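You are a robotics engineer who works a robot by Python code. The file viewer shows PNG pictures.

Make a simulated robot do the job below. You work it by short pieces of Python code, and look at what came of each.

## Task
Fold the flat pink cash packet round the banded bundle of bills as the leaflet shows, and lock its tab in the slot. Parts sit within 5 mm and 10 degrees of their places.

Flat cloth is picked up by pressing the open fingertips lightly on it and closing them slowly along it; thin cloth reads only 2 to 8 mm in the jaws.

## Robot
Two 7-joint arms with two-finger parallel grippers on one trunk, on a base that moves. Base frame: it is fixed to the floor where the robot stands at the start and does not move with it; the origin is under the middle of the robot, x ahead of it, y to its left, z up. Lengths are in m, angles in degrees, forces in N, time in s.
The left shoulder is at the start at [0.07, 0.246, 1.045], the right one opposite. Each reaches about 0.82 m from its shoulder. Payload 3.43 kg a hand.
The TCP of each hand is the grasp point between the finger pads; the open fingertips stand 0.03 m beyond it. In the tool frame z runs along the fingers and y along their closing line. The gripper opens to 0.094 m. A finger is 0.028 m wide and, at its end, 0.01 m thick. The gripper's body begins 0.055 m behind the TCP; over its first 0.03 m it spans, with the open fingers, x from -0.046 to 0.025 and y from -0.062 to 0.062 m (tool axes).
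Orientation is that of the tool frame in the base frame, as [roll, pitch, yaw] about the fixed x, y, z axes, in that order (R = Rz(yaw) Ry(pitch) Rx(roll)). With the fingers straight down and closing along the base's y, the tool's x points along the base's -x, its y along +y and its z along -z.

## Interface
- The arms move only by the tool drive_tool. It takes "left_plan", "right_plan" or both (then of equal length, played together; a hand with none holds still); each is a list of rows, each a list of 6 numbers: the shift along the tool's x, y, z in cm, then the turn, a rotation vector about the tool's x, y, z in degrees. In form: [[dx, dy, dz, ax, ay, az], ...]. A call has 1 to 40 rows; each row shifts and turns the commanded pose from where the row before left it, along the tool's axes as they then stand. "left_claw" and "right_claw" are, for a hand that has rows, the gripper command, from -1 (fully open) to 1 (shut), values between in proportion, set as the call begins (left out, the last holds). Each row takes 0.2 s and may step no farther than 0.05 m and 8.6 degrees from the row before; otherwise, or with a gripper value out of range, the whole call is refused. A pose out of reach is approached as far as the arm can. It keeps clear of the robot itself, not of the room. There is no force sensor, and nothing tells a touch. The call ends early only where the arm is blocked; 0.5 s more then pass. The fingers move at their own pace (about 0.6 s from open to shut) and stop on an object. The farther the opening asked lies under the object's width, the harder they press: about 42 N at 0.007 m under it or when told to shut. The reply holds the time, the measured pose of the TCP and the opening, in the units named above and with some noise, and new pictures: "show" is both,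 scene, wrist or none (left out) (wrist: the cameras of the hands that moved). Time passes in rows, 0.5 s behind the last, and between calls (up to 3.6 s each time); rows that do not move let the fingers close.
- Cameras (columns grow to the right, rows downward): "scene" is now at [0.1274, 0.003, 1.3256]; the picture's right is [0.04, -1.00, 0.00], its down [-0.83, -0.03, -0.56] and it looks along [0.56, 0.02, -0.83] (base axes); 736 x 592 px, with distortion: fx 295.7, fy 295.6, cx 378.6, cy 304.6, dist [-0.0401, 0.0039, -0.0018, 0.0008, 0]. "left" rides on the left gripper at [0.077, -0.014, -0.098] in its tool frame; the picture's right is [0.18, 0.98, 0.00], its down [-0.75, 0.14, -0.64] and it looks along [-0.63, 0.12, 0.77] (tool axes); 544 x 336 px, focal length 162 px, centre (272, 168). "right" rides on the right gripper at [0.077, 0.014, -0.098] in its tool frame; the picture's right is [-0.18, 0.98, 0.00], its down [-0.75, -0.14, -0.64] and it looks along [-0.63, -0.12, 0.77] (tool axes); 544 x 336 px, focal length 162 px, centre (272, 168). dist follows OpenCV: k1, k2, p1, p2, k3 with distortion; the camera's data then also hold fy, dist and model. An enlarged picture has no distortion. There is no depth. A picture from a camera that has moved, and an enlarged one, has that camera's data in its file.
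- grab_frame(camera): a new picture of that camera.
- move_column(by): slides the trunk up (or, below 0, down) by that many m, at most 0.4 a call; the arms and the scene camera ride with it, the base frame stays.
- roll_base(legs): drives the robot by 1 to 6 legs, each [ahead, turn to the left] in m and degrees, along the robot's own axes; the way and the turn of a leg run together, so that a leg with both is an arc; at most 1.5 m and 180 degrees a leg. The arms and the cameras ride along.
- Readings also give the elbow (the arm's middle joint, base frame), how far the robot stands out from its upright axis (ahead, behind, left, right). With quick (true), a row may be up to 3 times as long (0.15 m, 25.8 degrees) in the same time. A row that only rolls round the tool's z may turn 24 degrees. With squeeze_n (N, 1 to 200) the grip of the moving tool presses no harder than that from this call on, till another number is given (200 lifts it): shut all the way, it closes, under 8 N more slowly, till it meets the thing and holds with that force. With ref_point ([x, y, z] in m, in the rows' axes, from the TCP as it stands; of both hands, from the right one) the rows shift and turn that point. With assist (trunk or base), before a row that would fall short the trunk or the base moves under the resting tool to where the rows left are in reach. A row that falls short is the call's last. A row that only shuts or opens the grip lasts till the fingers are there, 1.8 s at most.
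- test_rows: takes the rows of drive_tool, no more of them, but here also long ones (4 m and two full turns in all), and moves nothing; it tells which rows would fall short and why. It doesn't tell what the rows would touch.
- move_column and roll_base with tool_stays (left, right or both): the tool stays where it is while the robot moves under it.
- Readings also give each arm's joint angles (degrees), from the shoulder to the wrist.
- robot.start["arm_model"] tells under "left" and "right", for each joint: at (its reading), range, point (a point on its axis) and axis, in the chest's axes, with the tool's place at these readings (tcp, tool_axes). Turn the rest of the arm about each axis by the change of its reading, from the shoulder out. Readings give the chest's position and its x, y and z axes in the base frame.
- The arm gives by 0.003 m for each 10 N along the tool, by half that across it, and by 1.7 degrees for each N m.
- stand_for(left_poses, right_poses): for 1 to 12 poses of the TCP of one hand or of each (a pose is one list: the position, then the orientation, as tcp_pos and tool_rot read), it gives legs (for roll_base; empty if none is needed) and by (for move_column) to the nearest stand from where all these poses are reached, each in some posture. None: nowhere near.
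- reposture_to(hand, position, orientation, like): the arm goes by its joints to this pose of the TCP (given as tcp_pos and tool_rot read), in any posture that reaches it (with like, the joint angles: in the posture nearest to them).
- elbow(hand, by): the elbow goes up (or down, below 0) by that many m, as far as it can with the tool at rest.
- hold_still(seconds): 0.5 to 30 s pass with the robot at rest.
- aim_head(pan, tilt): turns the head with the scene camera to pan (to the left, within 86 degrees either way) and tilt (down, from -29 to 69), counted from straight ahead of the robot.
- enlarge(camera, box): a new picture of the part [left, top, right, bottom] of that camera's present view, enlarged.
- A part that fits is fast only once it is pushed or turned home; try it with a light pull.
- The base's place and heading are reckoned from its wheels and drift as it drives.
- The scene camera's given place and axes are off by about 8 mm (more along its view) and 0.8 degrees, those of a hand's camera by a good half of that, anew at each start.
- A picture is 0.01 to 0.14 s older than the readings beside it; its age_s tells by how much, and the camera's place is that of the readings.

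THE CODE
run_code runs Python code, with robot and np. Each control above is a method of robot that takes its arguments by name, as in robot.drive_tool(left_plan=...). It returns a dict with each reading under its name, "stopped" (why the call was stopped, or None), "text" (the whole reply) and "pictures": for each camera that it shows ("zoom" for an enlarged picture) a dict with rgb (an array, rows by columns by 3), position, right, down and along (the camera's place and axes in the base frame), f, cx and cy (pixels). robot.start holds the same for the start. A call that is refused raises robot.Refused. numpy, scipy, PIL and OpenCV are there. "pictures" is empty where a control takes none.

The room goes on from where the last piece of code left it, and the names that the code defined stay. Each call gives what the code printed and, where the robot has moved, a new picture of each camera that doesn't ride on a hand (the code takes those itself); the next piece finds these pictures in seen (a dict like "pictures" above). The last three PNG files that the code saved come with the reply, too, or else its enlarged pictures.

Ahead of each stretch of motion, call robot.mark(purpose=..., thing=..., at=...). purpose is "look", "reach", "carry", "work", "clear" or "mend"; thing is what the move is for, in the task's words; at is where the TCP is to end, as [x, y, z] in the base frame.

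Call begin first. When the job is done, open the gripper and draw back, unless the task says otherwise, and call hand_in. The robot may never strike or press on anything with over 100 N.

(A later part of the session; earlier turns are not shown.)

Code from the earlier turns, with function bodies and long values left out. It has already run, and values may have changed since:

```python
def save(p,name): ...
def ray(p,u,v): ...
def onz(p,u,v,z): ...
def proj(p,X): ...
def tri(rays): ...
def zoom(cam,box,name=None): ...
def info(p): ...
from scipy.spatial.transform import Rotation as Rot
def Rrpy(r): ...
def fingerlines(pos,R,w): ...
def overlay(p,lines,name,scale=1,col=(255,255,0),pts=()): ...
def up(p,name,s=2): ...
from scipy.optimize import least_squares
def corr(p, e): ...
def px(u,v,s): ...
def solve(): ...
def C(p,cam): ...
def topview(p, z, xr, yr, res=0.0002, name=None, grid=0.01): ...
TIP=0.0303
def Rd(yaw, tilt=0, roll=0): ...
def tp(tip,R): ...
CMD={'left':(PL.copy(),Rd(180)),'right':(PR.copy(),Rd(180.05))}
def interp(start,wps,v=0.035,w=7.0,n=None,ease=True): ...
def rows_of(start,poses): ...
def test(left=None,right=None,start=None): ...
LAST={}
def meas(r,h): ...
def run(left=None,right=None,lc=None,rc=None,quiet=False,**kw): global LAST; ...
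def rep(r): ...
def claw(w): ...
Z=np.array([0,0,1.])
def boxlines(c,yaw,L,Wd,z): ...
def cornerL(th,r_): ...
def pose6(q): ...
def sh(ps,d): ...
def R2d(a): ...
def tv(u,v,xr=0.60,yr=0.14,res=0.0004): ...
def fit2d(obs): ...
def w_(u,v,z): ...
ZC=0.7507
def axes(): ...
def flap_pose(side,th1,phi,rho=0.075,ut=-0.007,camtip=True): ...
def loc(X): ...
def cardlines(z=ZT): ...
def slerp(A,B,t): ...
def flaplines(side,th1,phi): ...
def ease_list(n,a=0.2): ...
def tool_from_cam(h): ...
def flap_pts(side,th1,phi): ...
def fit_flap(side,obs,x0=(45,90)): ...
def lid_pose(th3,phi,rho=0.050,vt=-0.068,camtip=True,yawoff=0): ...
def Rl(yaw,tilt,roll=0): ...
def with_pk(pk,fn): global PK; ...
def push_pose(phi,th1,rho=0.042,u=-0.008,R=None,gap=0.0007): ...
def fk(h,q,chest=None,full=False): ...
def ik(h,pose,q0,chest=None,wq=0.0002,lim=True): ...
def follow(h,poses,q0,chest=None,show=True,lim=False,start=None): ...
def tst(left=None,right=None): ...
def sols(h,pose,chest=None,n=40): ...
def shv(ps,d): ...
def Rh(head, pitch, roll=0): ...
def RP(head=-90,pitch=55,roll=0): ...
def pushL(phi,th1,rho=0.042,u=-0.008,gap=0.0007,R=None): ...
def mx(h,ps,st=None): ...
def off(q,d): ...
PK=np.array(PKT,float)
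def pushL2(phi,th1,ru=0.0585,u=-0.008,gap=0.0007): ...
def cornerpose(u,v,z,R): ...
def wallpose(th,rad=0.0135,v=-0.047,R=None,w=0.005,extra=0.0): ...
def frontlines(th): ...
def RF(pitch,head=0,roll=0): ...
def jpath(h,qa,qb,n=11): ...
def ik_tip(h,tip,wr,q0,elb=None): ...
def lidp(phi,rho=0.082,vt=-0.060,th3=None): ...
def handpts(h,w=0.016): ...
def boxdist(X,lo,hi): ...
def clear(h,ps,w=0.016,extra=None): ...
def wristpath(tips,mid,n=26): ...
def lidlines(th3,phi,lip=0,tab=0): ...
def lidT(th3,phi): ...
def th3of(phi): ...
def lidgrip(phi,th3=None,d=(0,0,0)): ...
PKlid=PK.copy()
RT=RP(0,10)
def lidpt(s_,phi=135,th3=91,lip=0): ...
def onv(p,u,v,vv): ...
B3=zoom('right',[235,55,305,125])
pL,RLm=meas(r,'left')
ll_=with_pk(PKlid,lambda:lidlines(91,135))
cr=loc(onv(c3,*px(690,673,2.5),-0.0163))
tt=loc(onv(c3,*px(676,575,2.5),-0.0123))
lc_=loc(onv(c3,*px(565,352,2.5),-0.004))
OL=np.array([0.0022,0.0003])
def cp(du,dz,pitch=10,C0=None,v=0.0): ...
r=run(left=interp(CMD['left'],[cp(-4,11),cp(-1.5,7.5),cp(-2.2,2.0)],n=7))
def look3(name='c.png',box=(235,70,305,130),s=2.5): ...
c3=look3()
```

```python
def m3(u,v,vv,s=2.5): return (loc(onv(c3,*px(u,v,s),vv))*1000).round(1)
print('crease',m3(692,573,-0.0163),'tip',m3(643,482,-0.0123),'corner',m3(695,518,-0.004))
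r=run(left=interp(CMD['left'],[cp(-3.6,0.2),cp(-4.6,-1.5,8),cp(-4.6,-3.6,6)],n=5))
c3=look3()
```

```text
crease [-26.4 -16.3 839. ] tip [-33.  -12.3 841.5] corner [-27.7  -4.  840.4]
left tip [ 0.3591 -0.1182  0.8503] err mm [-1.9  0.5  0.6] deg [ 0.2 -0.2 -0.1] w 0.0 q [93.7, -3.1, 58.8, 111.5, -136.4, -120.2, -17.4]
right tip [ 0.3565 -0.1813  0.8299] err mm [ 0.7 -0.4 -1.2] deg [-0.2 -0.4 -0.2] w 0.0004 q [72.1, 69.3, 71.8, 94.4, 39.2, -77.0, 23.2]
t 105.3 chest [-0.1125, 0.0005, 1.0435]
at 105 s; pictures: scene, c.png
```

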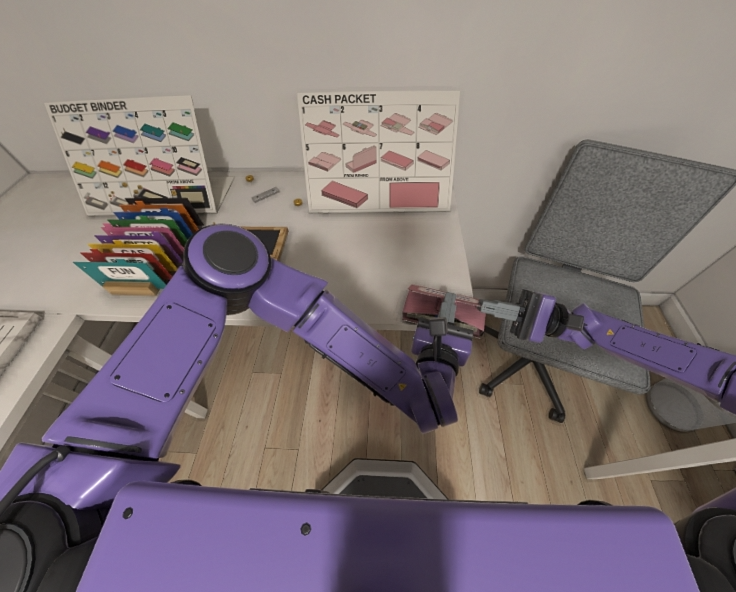

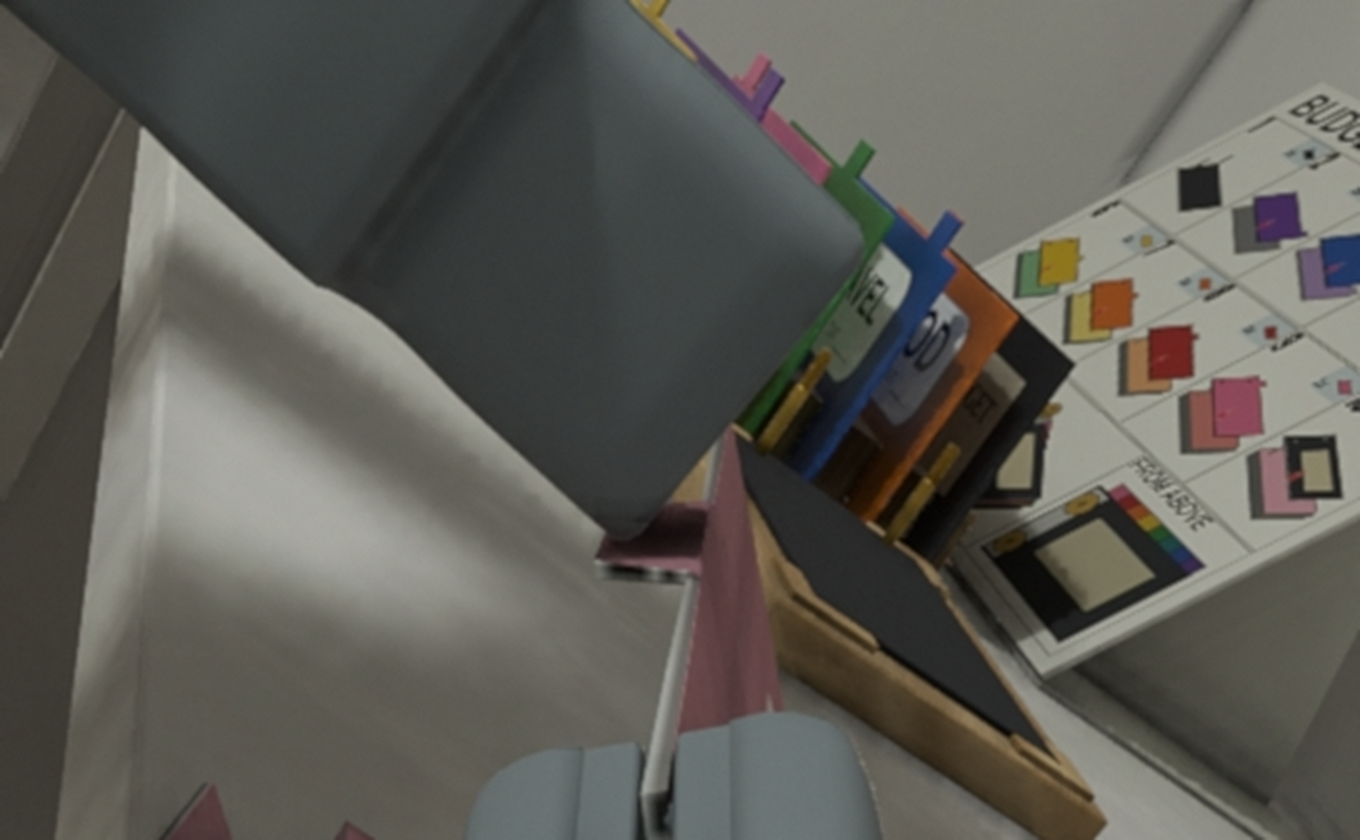

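```python
r=run(left=interp(CMD['left'],[cp(-3.6,-6.4,3),cp(-1.9,-8.8,0)],n=4))
c3=look3('b.png')
print(m3(692,573,-0.0163))
```

```text
left tip [ 0.3603 -0.118   0.8451] err mm [-1.9  0.9  0.5] deg [ 0.3  0.  -0.1] w 0.0 q [91.0, -4.9, 55.6, 108.5, -140.4, -125.1, -12.9]
right tip [ 0.3566 -0.1814  0.83  ] err mm [ 0.8 -0.5 -1.1] deg [-0.2 -0.4 -0.3] w 0.0004 q [72.1, 69.3, 71.8, 94.5, 39.3, -76.9, 23.2]
t 106.3 chest [-0.1124, 0.0004, 1.0435]
[-25.9 -16.3 839.2]
at 106 s; pictures: scene, b.png
```

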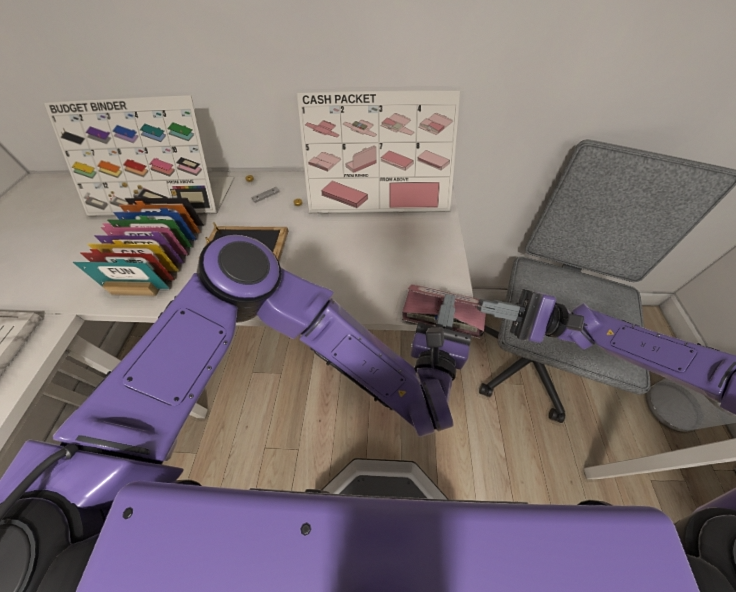

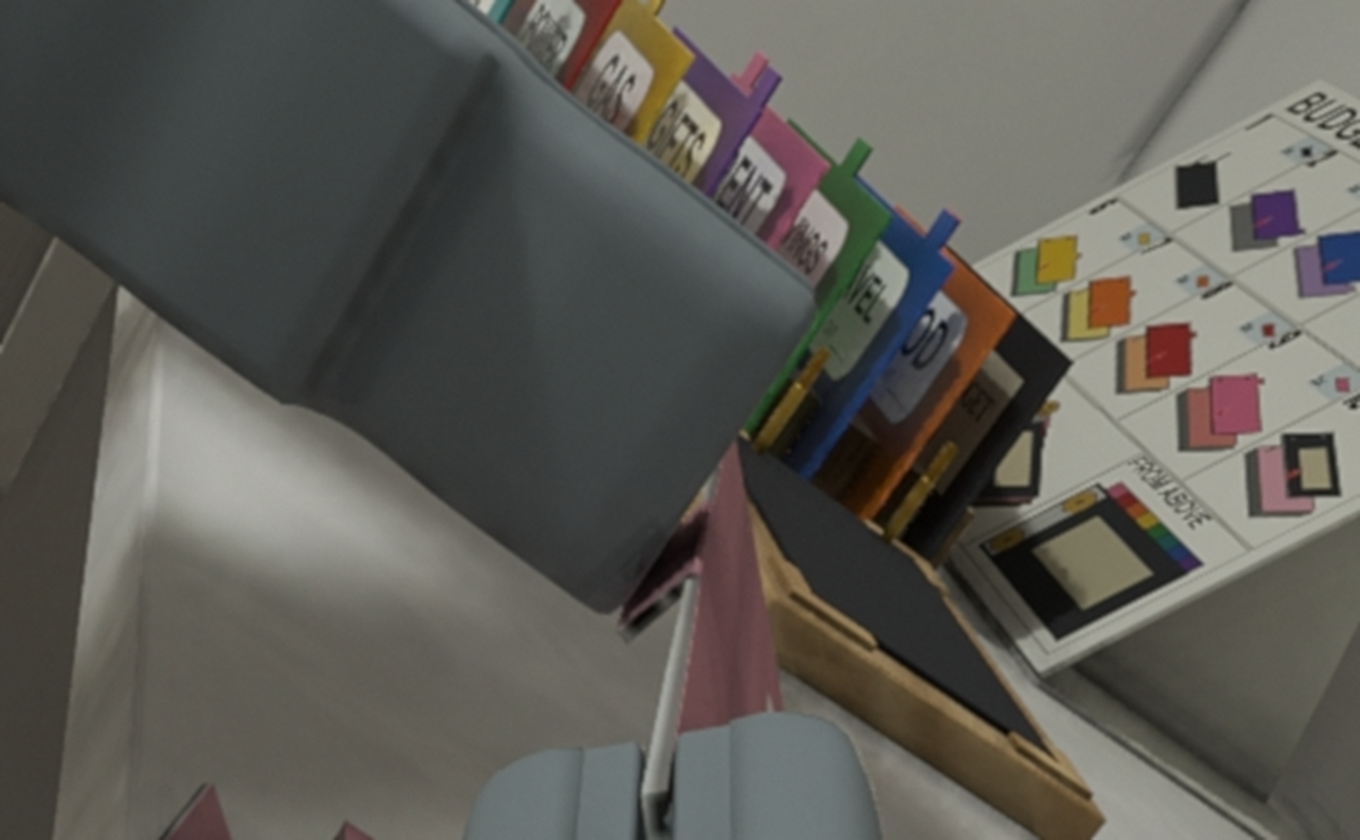

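```python
robot.mark(purpose='reach',thing='lip of the lid',at=cp(-10,8,10,v=-0.033)[0].round(4).tolist())
lp=interp(CMD['left'],[cp(-9,-7,1),cp(-14,0,5,v=-0.012),cp(-12,9,10,v=-0.030)],n=8)
DS=np.array([-0.024,0,0])
o,B=with_pk(PKlid,lambda:lidT(91,135))
rs=off(CMD['right'],B@DS-B[:,2]*(-0.0012))
r=run(left=lp,right=[CMD['right']]*2+interp(CMD['right'],[rs],n=6),rc=claw(0.004))
c3=look3('c.png',(235,40,325,130))
B1=zoom('scene',[385,265,505,360])
overlay(C(B1,'scene'),frontlines(50)+boxlines(PK[:2],PK[2],.066,.156,0.7655),'a.png',1.5)
```

```text
left tip [ 0.3467 -0.1446  0.8629] err mm [-0.9  1.6  0.8] deg [ 0.2 -0.1 -0.1] w 0.0 q [93.1, -6.2, 64.2, 109.5, -131.0, -119.5, -22.0]
right tip [ 0.3711 -0.1865  0.8125] err mm [-0.3 -1.7 -0.8] deg [-0.  -0.5  0.3] w 0.0041 q [70.2, 64.7, 71.8, 87.1, 41.9, -81.6, 23.9]
t 108.4 chest [-0.1117, -0.0002, 1.0446]
at 108 s; pictures: scene, c.png, a.png
```

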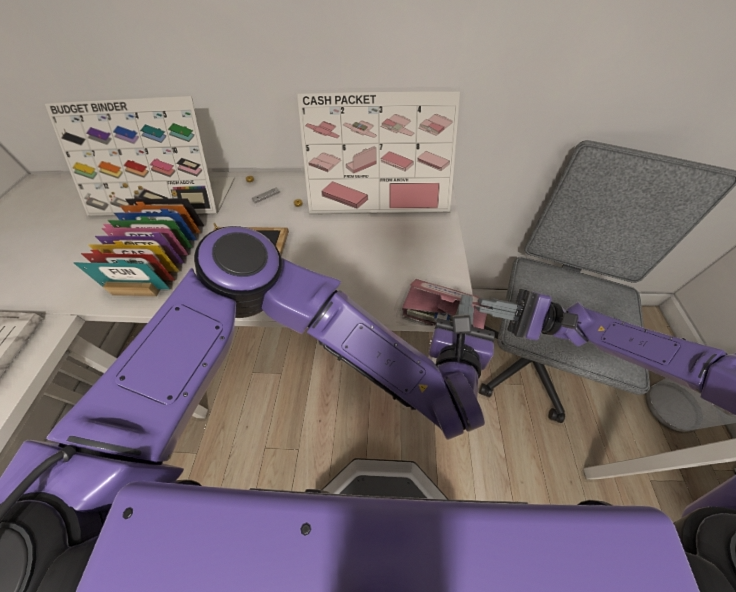

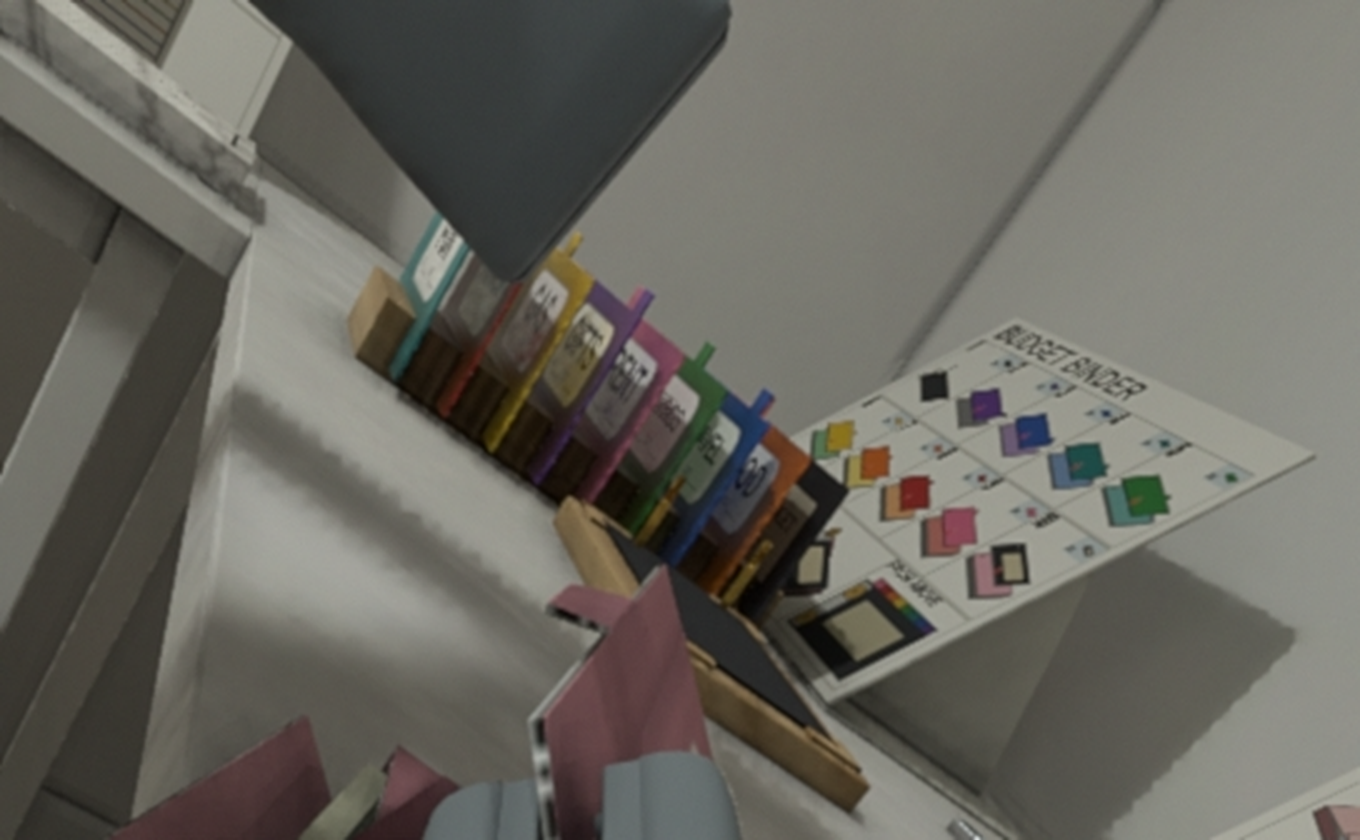

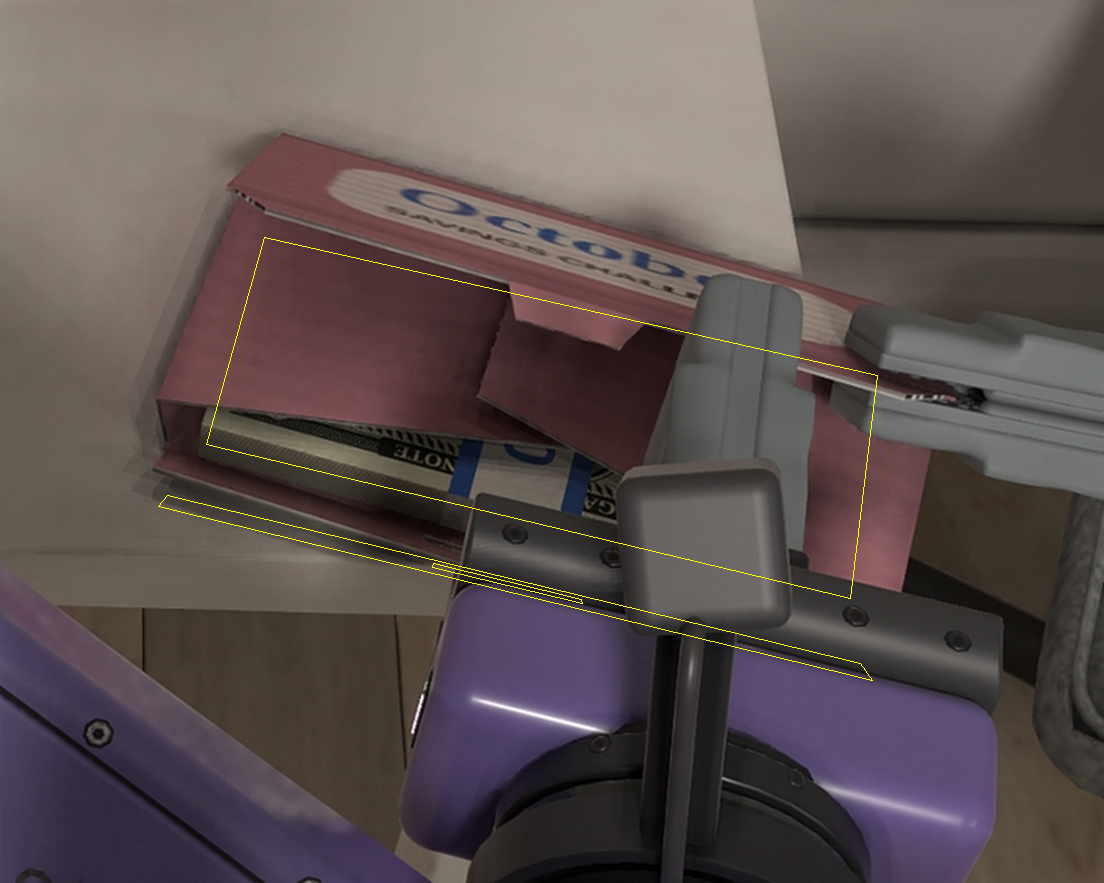

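```python
B1=zoom('scene',[390,270,500,345]); up(B1,'a.png',1.5)
B2=zoom('left',[130,90,400,240]); up(B2,'b.png',2.5)
B3=zoom('right',[180,90,330,200]); up(B3,'c.png',2.5)
```

```text
at 108 s; pictures: a.png, b.png, c.png
```

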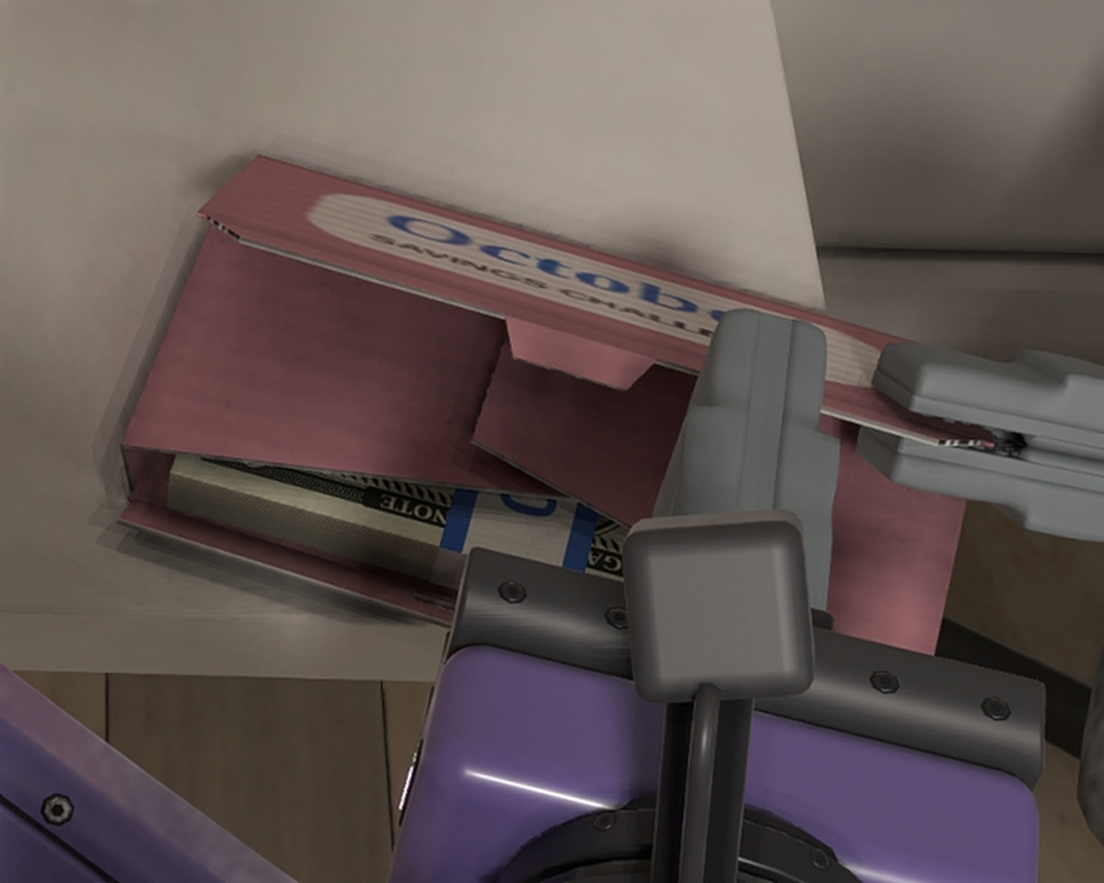

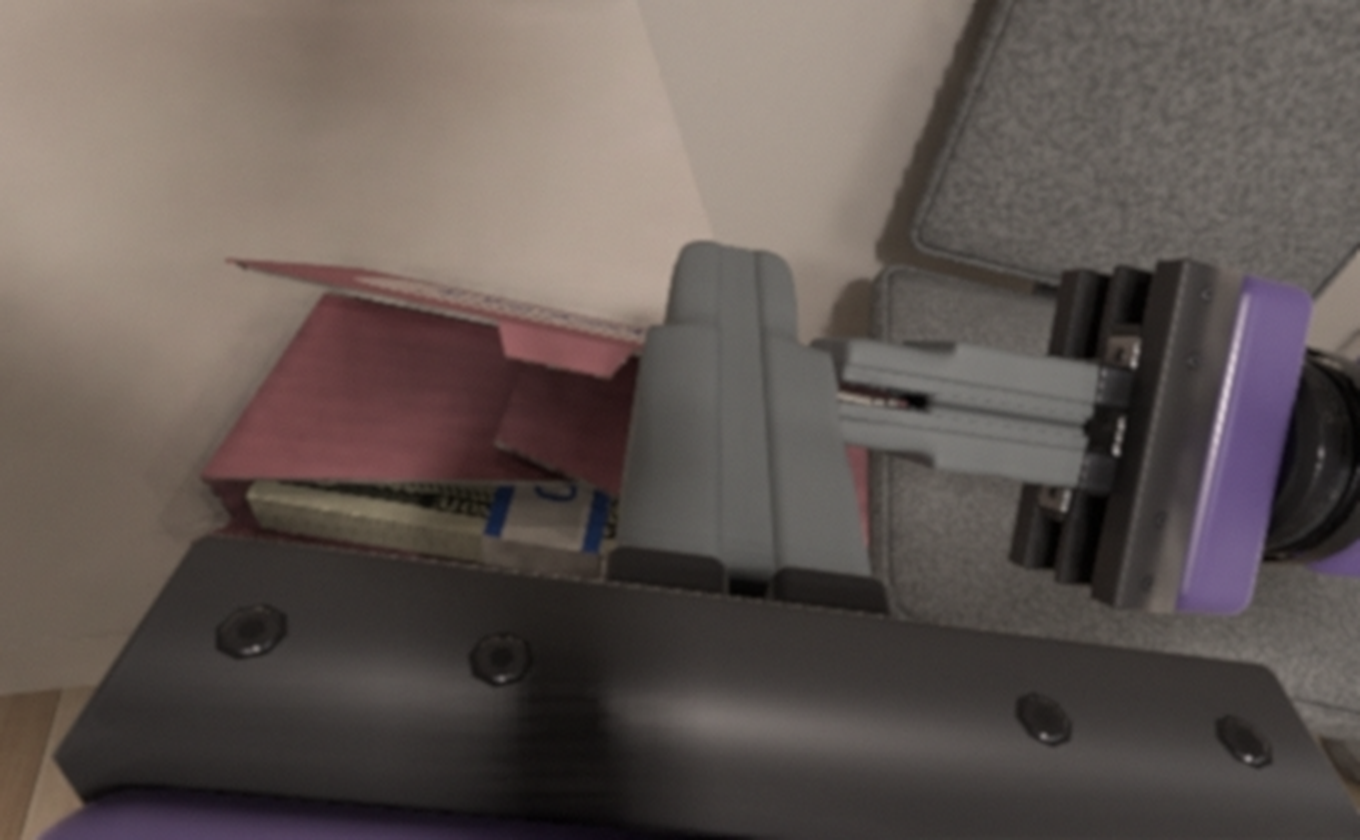

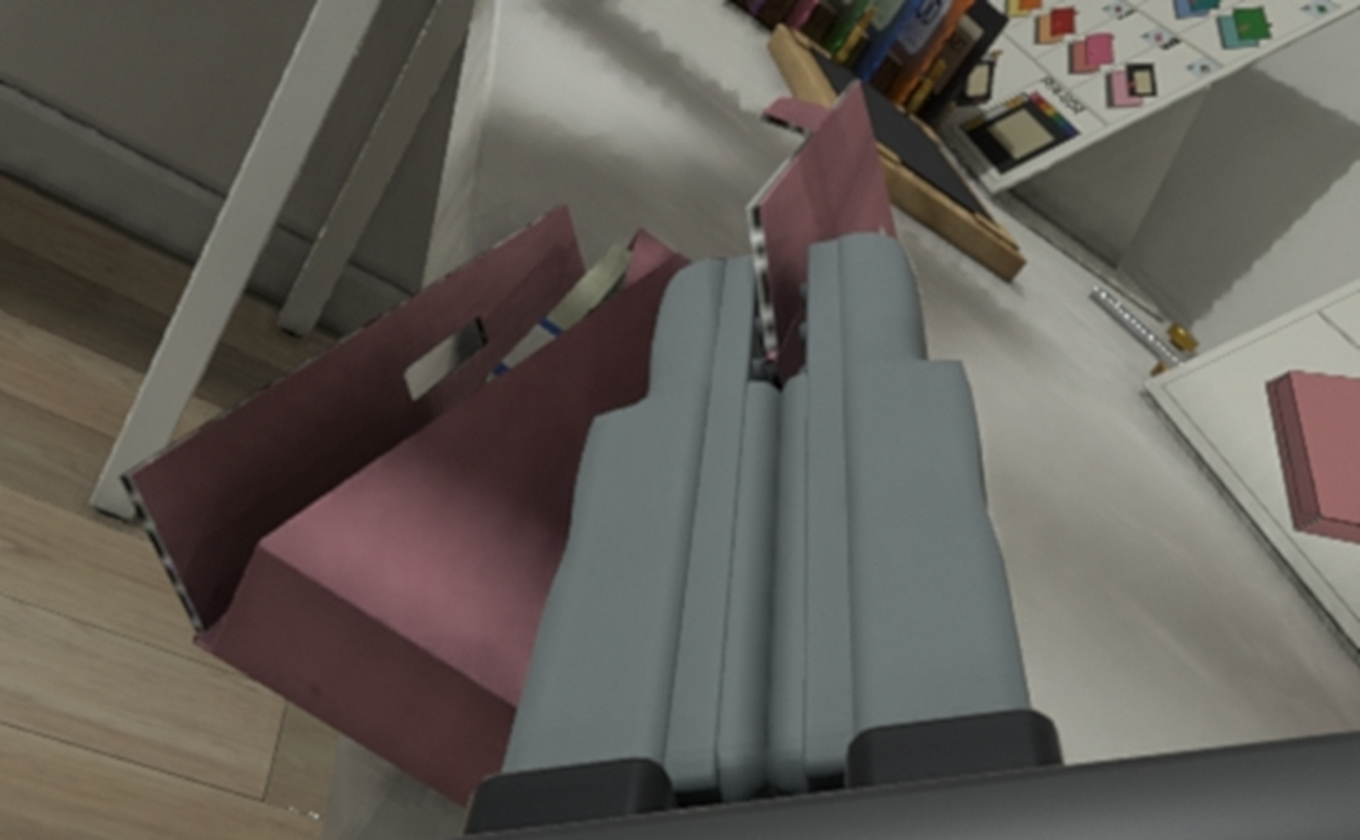

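```python
def model(x):
    # x: cx,cy,yaw,th3,phi,lip,tab,wall ; mid-plane points
    a=np.radians(x[2]); U=np.array([np.cos(a),np.sin(a),0]); V=np.array([-np.sin(a),np.cos(a),0]); c=np.array([x[0],x[1],ZC])
    f=lambda t:np.cos(np.radians(t))*U+np.sin(np.radians(t))*Z
    H3=c+0.0397*U; H4=H3+0.022*f(x[3]); H5=H4+0.082*f(x[4]); H6=H5+0.013*f(x[4]+x[5]); T=H6+0.008*f(x[4]+x[5]+x[6])
    F=c-0.0397*U; g=f(180-x[7]); M={}
    for s_,n in((1,'L'),(-1,'R')):
        M.update({'H3'+n:H3+s_*.086*V,'H4'+n:H4+s_*.086*V,'H5'+n:H5+s_*.086*V,'lip'+n:H6+s_*.074*V,'H6'+n:H6+s_*.016*V,'tab'+n:T+s_*.012*V,
          'F'+n:F+s_*.0865*V,'wall'+n:F+.0197*g+s_*.085*V,'slotT'+n:F+.011*g+s_*.018*V,'slotB'+n:F+.0055*g+s_*.018*V})
    return M
def mlines(x):
    M=model(x); seq=['H3L','H4L','H5L','lipL','H6L','tabL','tabR','H6R','lipR','H5R','H4R','H3R']
    L=[(M[seq[i]],M[seq[i+1]]) for i in range(11)]+[(M[a],M[b]) for a,b in[('H4L','H4R'),('H5L','H5R'),('H6L','H6R'),('FL','FR'),('FL','wallL'),('wallL','wallR'),('wallR','FR'),('slotTL','slotTR'),('slotBL','slotBR'),('slotTL','slotBL'),('slotTR','slotBR')]]
    return L
def fitm(obs,x0,prior=None,hand_sd=0.0015):
    # obs: (name, picture, u, v); each hand picture gets its own small shift
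    pics=[]; 
    for o in obs:
        if not any(o[1] is p for p in pics): pics.append(o[1])
    x0=np.array(x0,float); ps=np.array([.02,.02,10,30,30,30,40,30]) if prior is None else np.array(prior,float)
    def f(z):
        M=model(z[:8]); r=list((z[:8]-x0)/ps)+list(z[8:]/hand_sd*np.repeat([1.5 if p['f']>0 and p['position'][2]>1.2 else 1 for p in pics],3))
        for n,p,u,v in obs:
            i=[k for k,q in enumerate(pics) if q is p][0]
            X=M[n]+z[8+3*i:11+3*i]; d=np.linalg.norm(X-p['position'])
            r+=list((proj(p,X)-[u,v])/p['f']*d/0.0006)
        return np.array(r)
    s=least_squares(f,np.r_[x0,np.zeros(3*len(pics))],x_scale=np.r_[.001,.001,np.ones(6),np.full(3*len(pics),.001)])
    print('fit',s.x[:2].round(4),s.x[2:8].round(1),'shifts',(s.x[8:]*1000).round(1)); print('res',s.fun[8+3*len(pics):].round(1))
    return s.x[:8]
cs,c2,c3=C(B1,'scene'),C(B2,'left'),C(B3,'right')
obs=[('H4L',cs,*px(259,157,1.5)),('H5L',cs,*px(198,214,1.5)),('lipL',cs,*px(240,237,1.5)),('H6L',cs,*px(506,316,1.5)),('H6R',cs,*px(657,362,1.5)),('tabL',cs,*px(513,358,1.5)),('tabR',cs,*px(626,390,1.5)),('lipR',cs,*px(940,443,1.5)),('H5R',cs,*px(997,445,1.5)),('wallL',cs,*px(118,523,1.5)),('FL',cs,*px(130,501,1.5)),
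 ('H5L',c2,*px(226,261,2.5)),('tabL',c2,*px(506,357,2.5)),('tabR',c2,*px(611,378,2.5)),('H6L',c2,*px(498,321,2.5)),
 ('wallR',c3,*px(128,476,2.5)),('wallL',c3,*px(565,206,2.5)),('FR',c3,*px(196,636,2.5)),('lipR',c3,*px(753,208,2.5)),('lipL',c3,*px(858,82,2.5)),('tabR',c3,*px(764,116,2.5)),('H6R',c3,*px(808,134,2.5)),('H5R',c3,*px(772,362,2.5))]
XM=fitm(obs,[*PK,70,138,0,70,50])
overlay(cs,mlines(XM),'a.png',1.5); overlay(c3,mlines(XM),'c.png',2.5)
pR,RRm=meas(r,'right'); M=model(XM)
for k in('H5R','H4R','lipR','H5L'): print(k,((RRm.T@(M[k]-pR))*1000).round(1))
```

```text
fit [ 0.3926 -0.1265] [-18.5  37.7 139.9  -0.3  60.8  41.7] shifts [-0.2 -0.1 -0.1 -0.  -0.9 -1.2  0.4  1.1 -0.5]
res [-0.3 -0.1 -0.2 -0.   0.2  0.9  0.1  0.3  0.2 -0.4  0.4 -0.2  0.6  0.3
  0.1  0.  -0.5  0.  -0.1 -0.4 -0.6 -0.6 -0.6 -0.4  0.4 -0.2 -0.2 -0.
  0.3  0.5 -0.5 -0.4  0.1 -0.3  0.   0.6  0.2 -0.5 -0.3  0.3 -0.4  0.
  1.2  0.4 -0.2 -0. ]
H5R [11.3 -1.1 10.2]
H4R [-68.1   5.   -9.5]
lipR [21.  -1.3 24.9]
H5L [-29.2   8.9 177. ]
at 108 s; pictures: a.png, c.png
```

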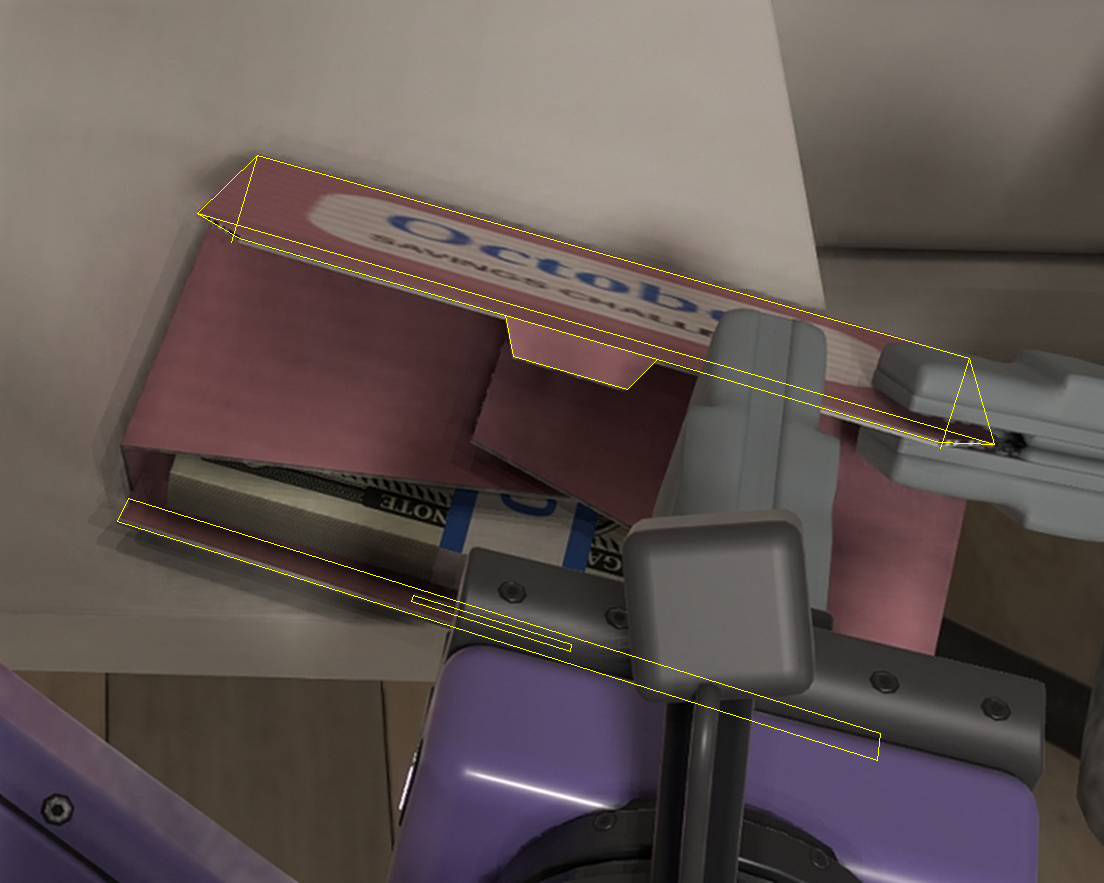

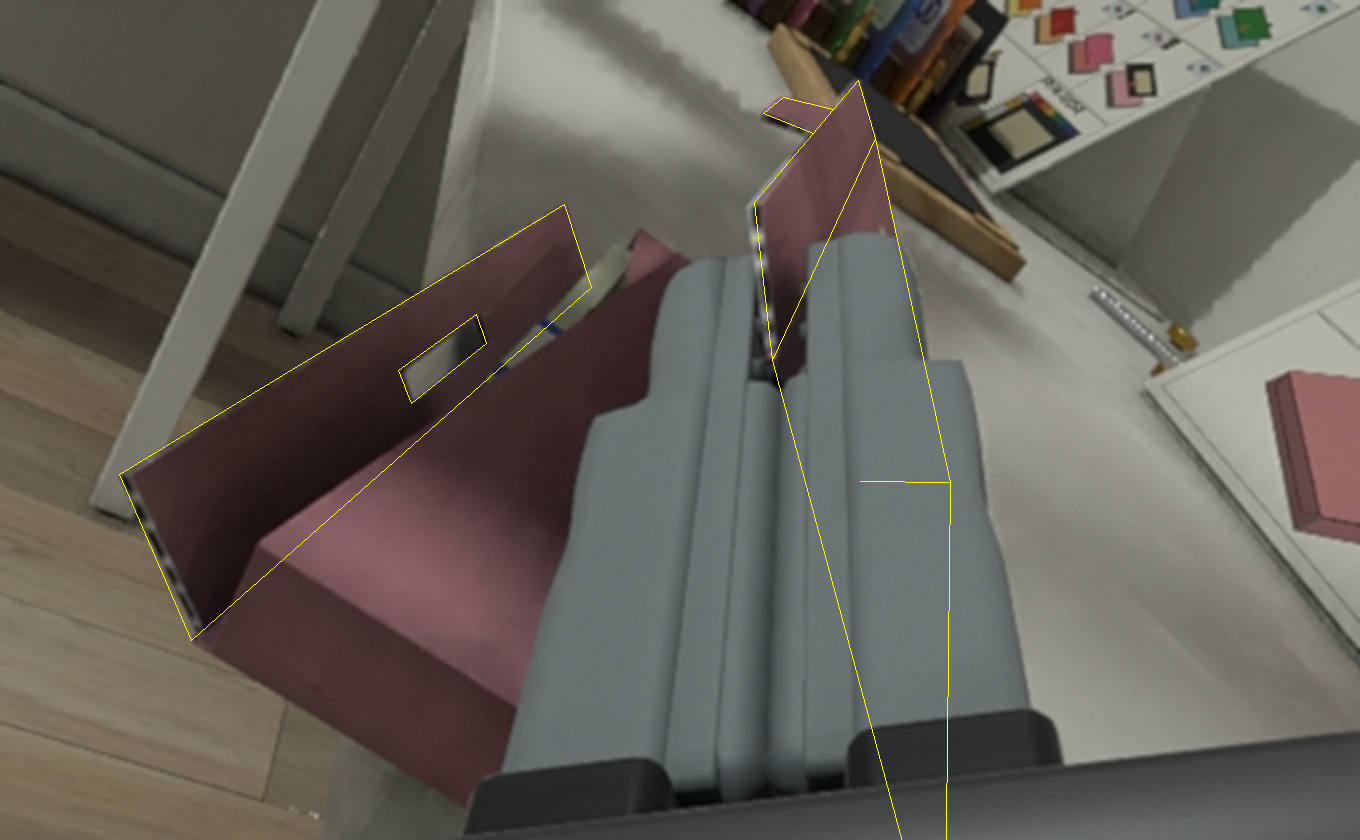

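```python
PK=XM[:3].copy(); U,V=axes()
o,B=lidT(XM[3],XM[4]); o=o-0.0003*Z
pR,RRm=meas(LAST,'right'); eR=pR-CMD['right'][0]
y=CMD['right'][1][:,1]; n_=B[:,2]*np.sign(B[:,2]@y)
ax=np.cross(y,n_); dR=Rot.from_rotvec(ax/np.linalg.norm(ax)*np.arcsin(np.linalg.norm(ax))).as_matrix()
Rn=dR@CMD['right'][1]
cpt=pR+RRm@np.array([0,0,0.019])          # middle of the pinched patch
cpt=cpt-B[:,2]*((cpt-o)@B[:,2])
al=(cpt-0.019*Rn[:,2]-eR*0.7,Rn)
print('align',np.degrees(np.linalg.norm(ax)).round(1),((al[0]-CMD['right'][0])*1000).round(1))
o,B=lidT(XM[3],XM[4]); G=(B.T@(al[0]-o),B.T@al[1]); print((G[0]+TIP*G[1][:,2])*1000)
rr=[lidgrip(XM[4]+(165-XM[4])*t,XM[3]+(82-XM[3])*t) for t in ease_list(12,0.25)]
Mx=model([*PK,82,165,0,61,42]); H6=(Mx['H6L']+Mx['H6R'])/2; print(loc(H6)*1000)
RV=RP(0,15,-90); upv=RV[:,1]*np.sign(RV[2,1])
def vdie(depth,dn=-0.0015,H=None):
    H=H6 if H is None else H
    return tp(H+RV[:,2]*depth+upv*dn,RV)
lp=interp(CMD['left'],[tp(w_(-0.066,-0.025,0.855),RP(0,12,-18)),tp(w_(-0.080,-0.008,0.825),RP(0,15,-65)),vdie(-0.014)],n=17)
print(mx('left',lp),mx('right',rr),tst(lp,[al]*5+rr))
q=follow('left',lp[3::4]+[vdie(0.009),tp(w_(-0.045,0,0.74),RP(0,8,-90))],LAST['left_joint angles'])
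```

```text
align 5.8 [-0.5 -0.4 -0.6]
[ 7.61457744e+01 -6.25703108e+01 -5.70953005e-04]
[-4.90011453e+01 -8.80457768e-15  7.97073707e+02]
(np.float64(1.06), np.float64(6.61)) (np.float64(0.39), np.float64(6.21)) every row is in reach
0 [  90.   -0.   65.  117. -136. -119.  -10.] 0.0 elbow [0.25 0.22 1.03]
1 [  81.    5.   68.  120. -143. -119.    9.] 0.0 elbow [0.24 0.25 0.99]
2 [  72.    9.   71.  120. -152. -116.   28.] 0.0 elbow [0.23 0.27 0.95]
3 [  67.   12.   72.  116. -160. -109.   43.] 0.0 elbow [0.22 0.28 0.92]
4 [  69.   11.   72.  112. -161. -104.   44.] 0.0 elbow [0.22 0.27 0.93]
5 [  72.    2.   56.  102. -164. -109.   63.] 0.0 elbow [0.23 0.23 0.94]
at 108 s; pictures: scene
```

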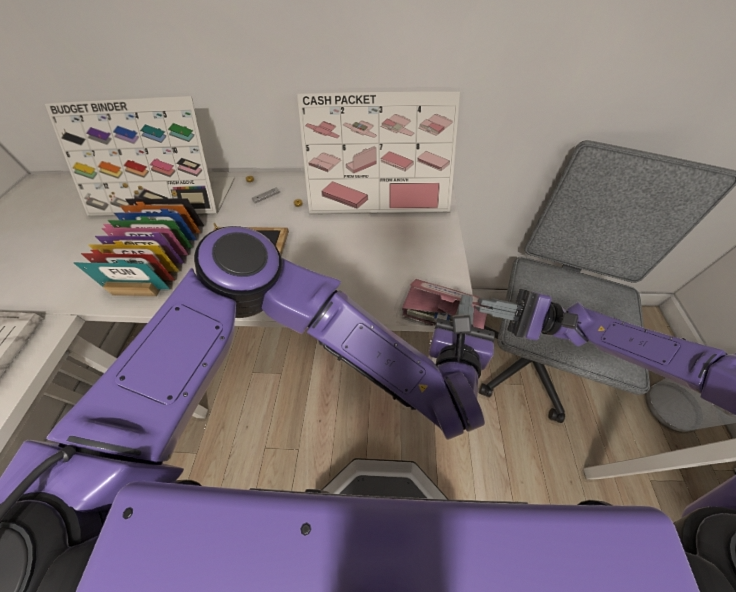

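```python
robot.mark(purpose='mend',thing='back wall and lid, brought back over the flaps',at=rr[-1][0].round(4).tolist())
r=run(left=lp[:2],right=interp(CMD['right'],[al],n=2,ease=False),quiet=True)
r=run(left=lp[2:],right=[al]*4+rr,rc=1,lc=claw(0.0068))
B1=zoom('scene',[390,275,500,350]); cs=C(B1,'scene'); X1=[*PK,82,165,0,61,42]; overlay(cs,mlines(X1),'a.png',1.5)
B2=zoom('left',[190,90,360,195]); c2=C(B2,'left'); overlay(c2,mlines(X1),'b.png',2.5)
B3=zoom('right',[200,70,330,170]); c3=C(B3,'right'); overlay(c3,mlines(X1)+fingerlines(*meas(r,'left'),r['left_width']+.001),'c.png',2.5)
```

```text
left tip [ 0.3327 -0.1068  0.7991] err mm [-0.3 -0.2 -0.1] deg [ 0.2 -0.2 -0. ] w 0.0056 q [81.2, 5.6, 61.7, 115.7, -148.3, -112.2, 59.4]
right tip [ 0.3452 -0.1776  0.7906] err mm [ 1.6 -1.5 -1.9] deg [ 0.1 -0.1  0.1] w 0.0006 q [67.1, 67.1, 73.1, 91.6, 35.5, -76.9, -8.2]
t 113.1 chest [-0.1103, 0.0001, 1.0469]
at 113 s; pictures: scene, a.png, b.png, c.png
```

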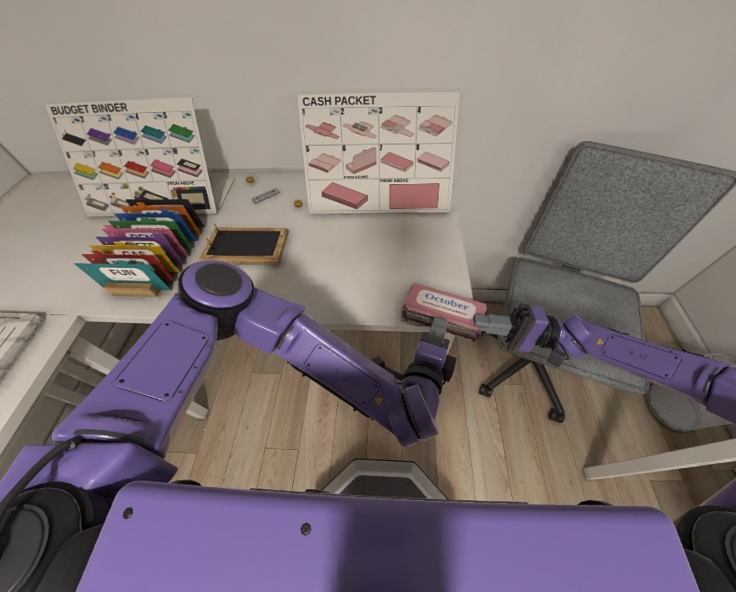

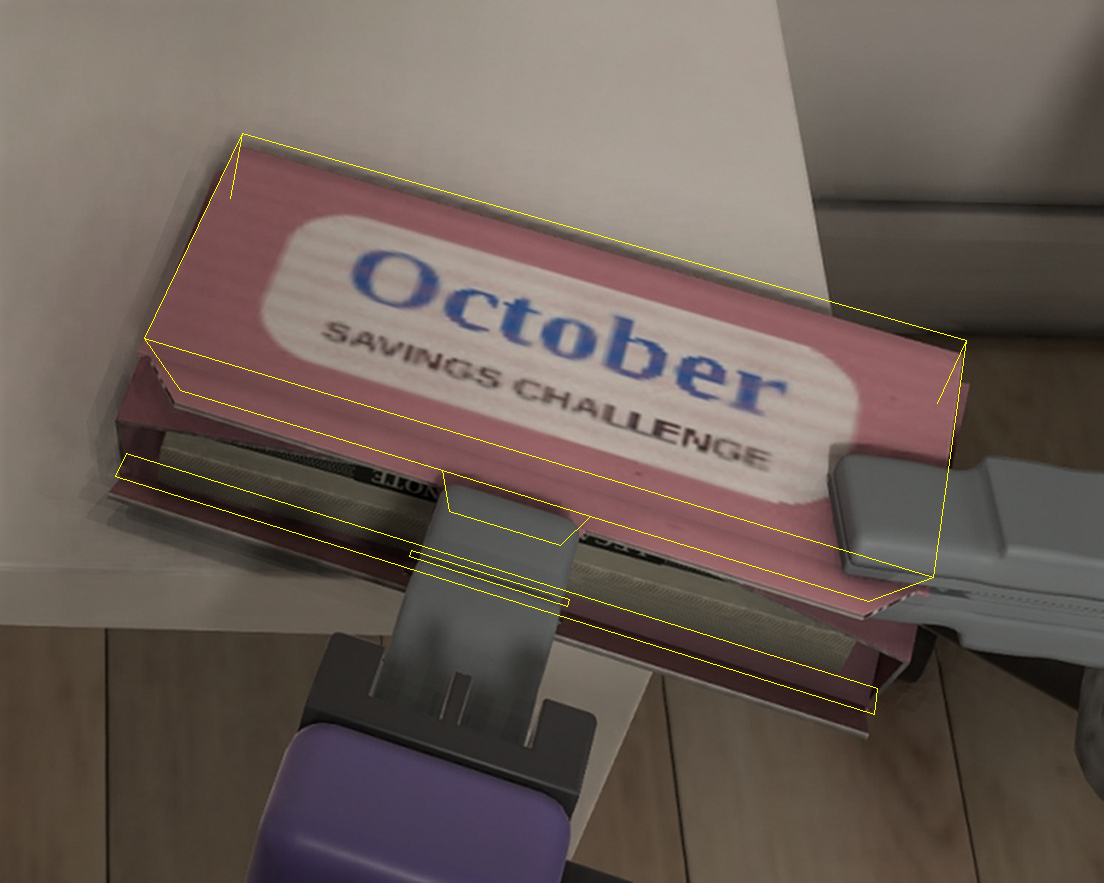

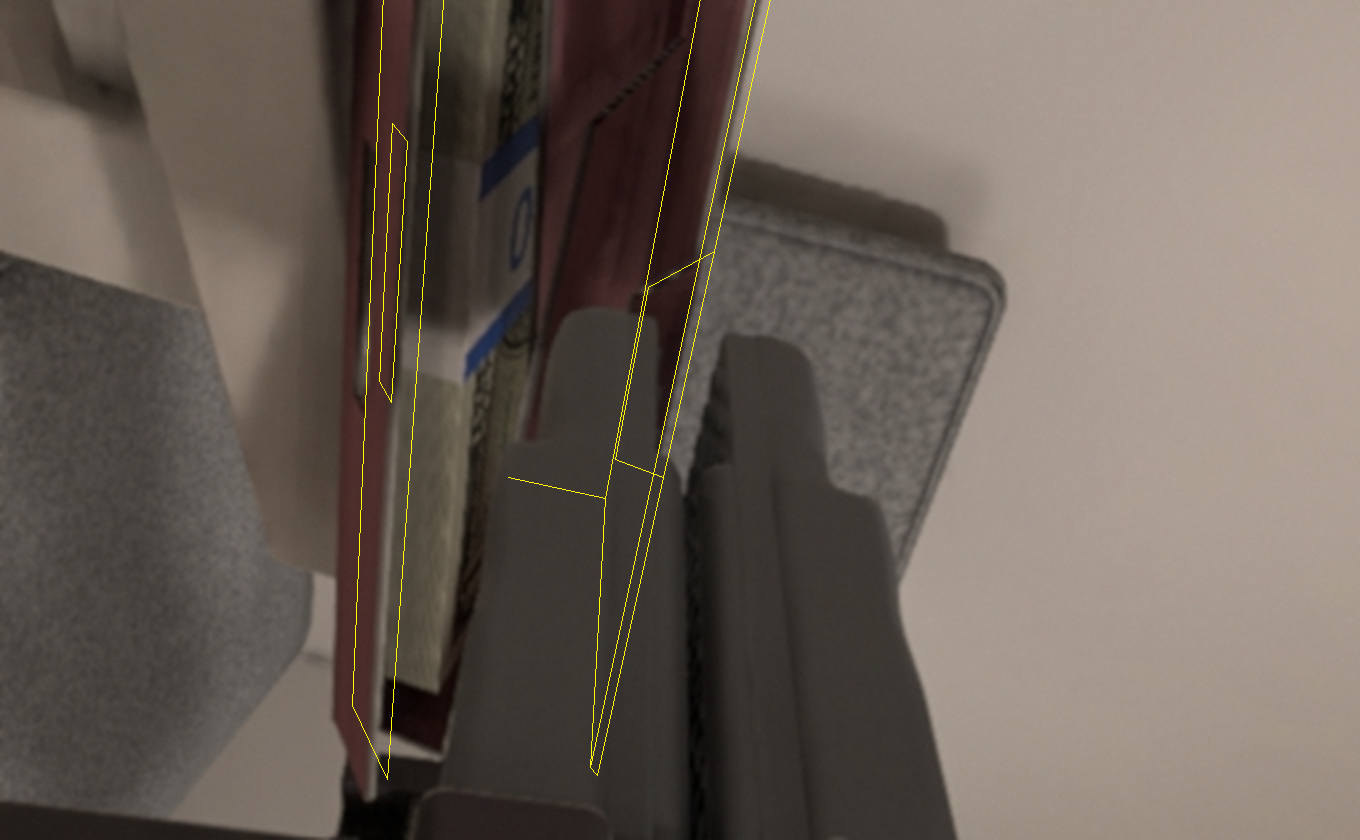

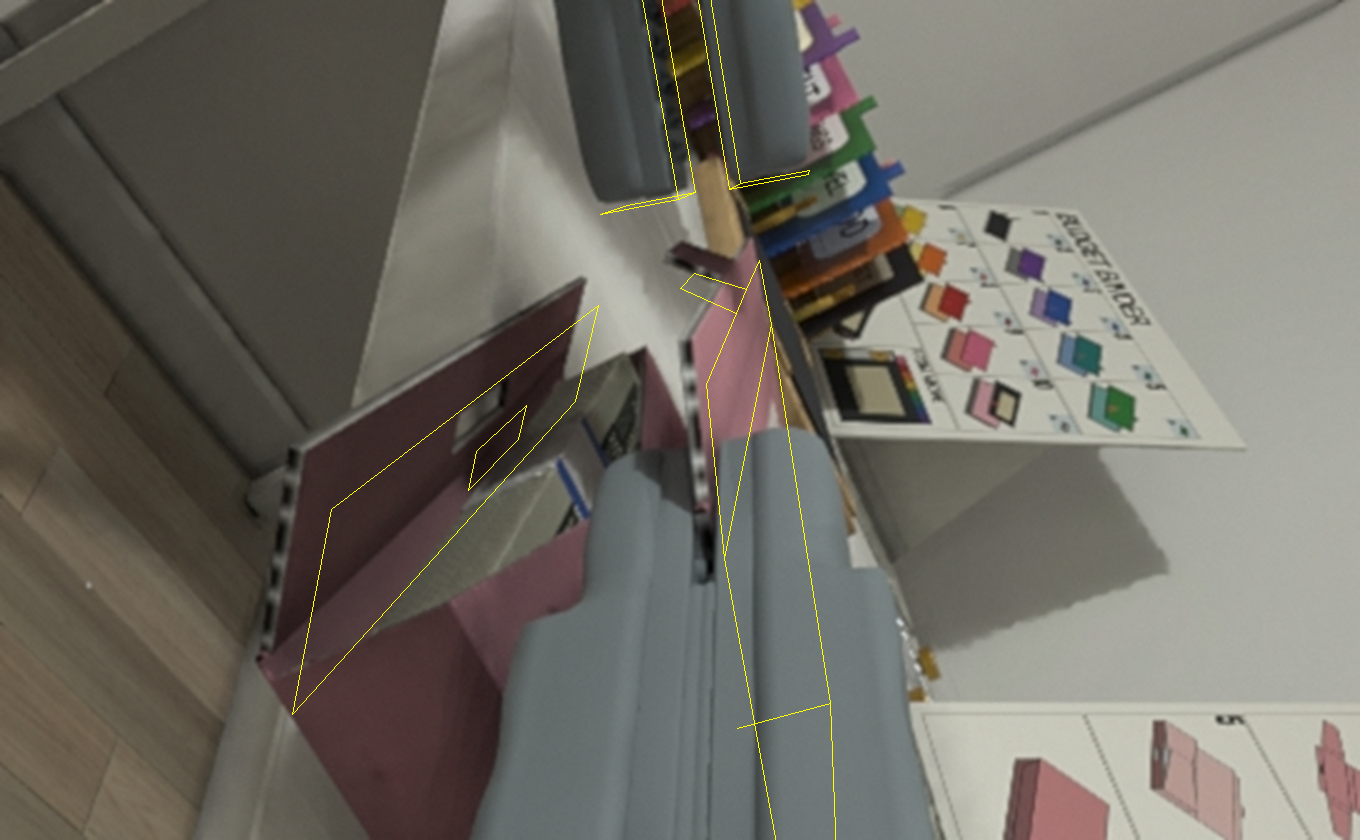

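```python
ps=zoom('scene',[390,275,500,350]); pr=zoom('right',[200,70,330,170]); pl=zoom('left',[190,90,360,195])
cs=C(ps,'scene'); c2=C(pr,'right'); c3=C(pl,'left')
print(cs['rgb'].shape,c2['rgb'].shape,c3['rgb'].shape)
up(cs,'a.png',1.5); up(c2,'b.png',2.5); up(c3,'c.png',2.5)
```

```text
(589, 736, 3) (336, 544, 3) (336, 544, 3)
at 113 s; pictures: a.png, b.png, c.png
```

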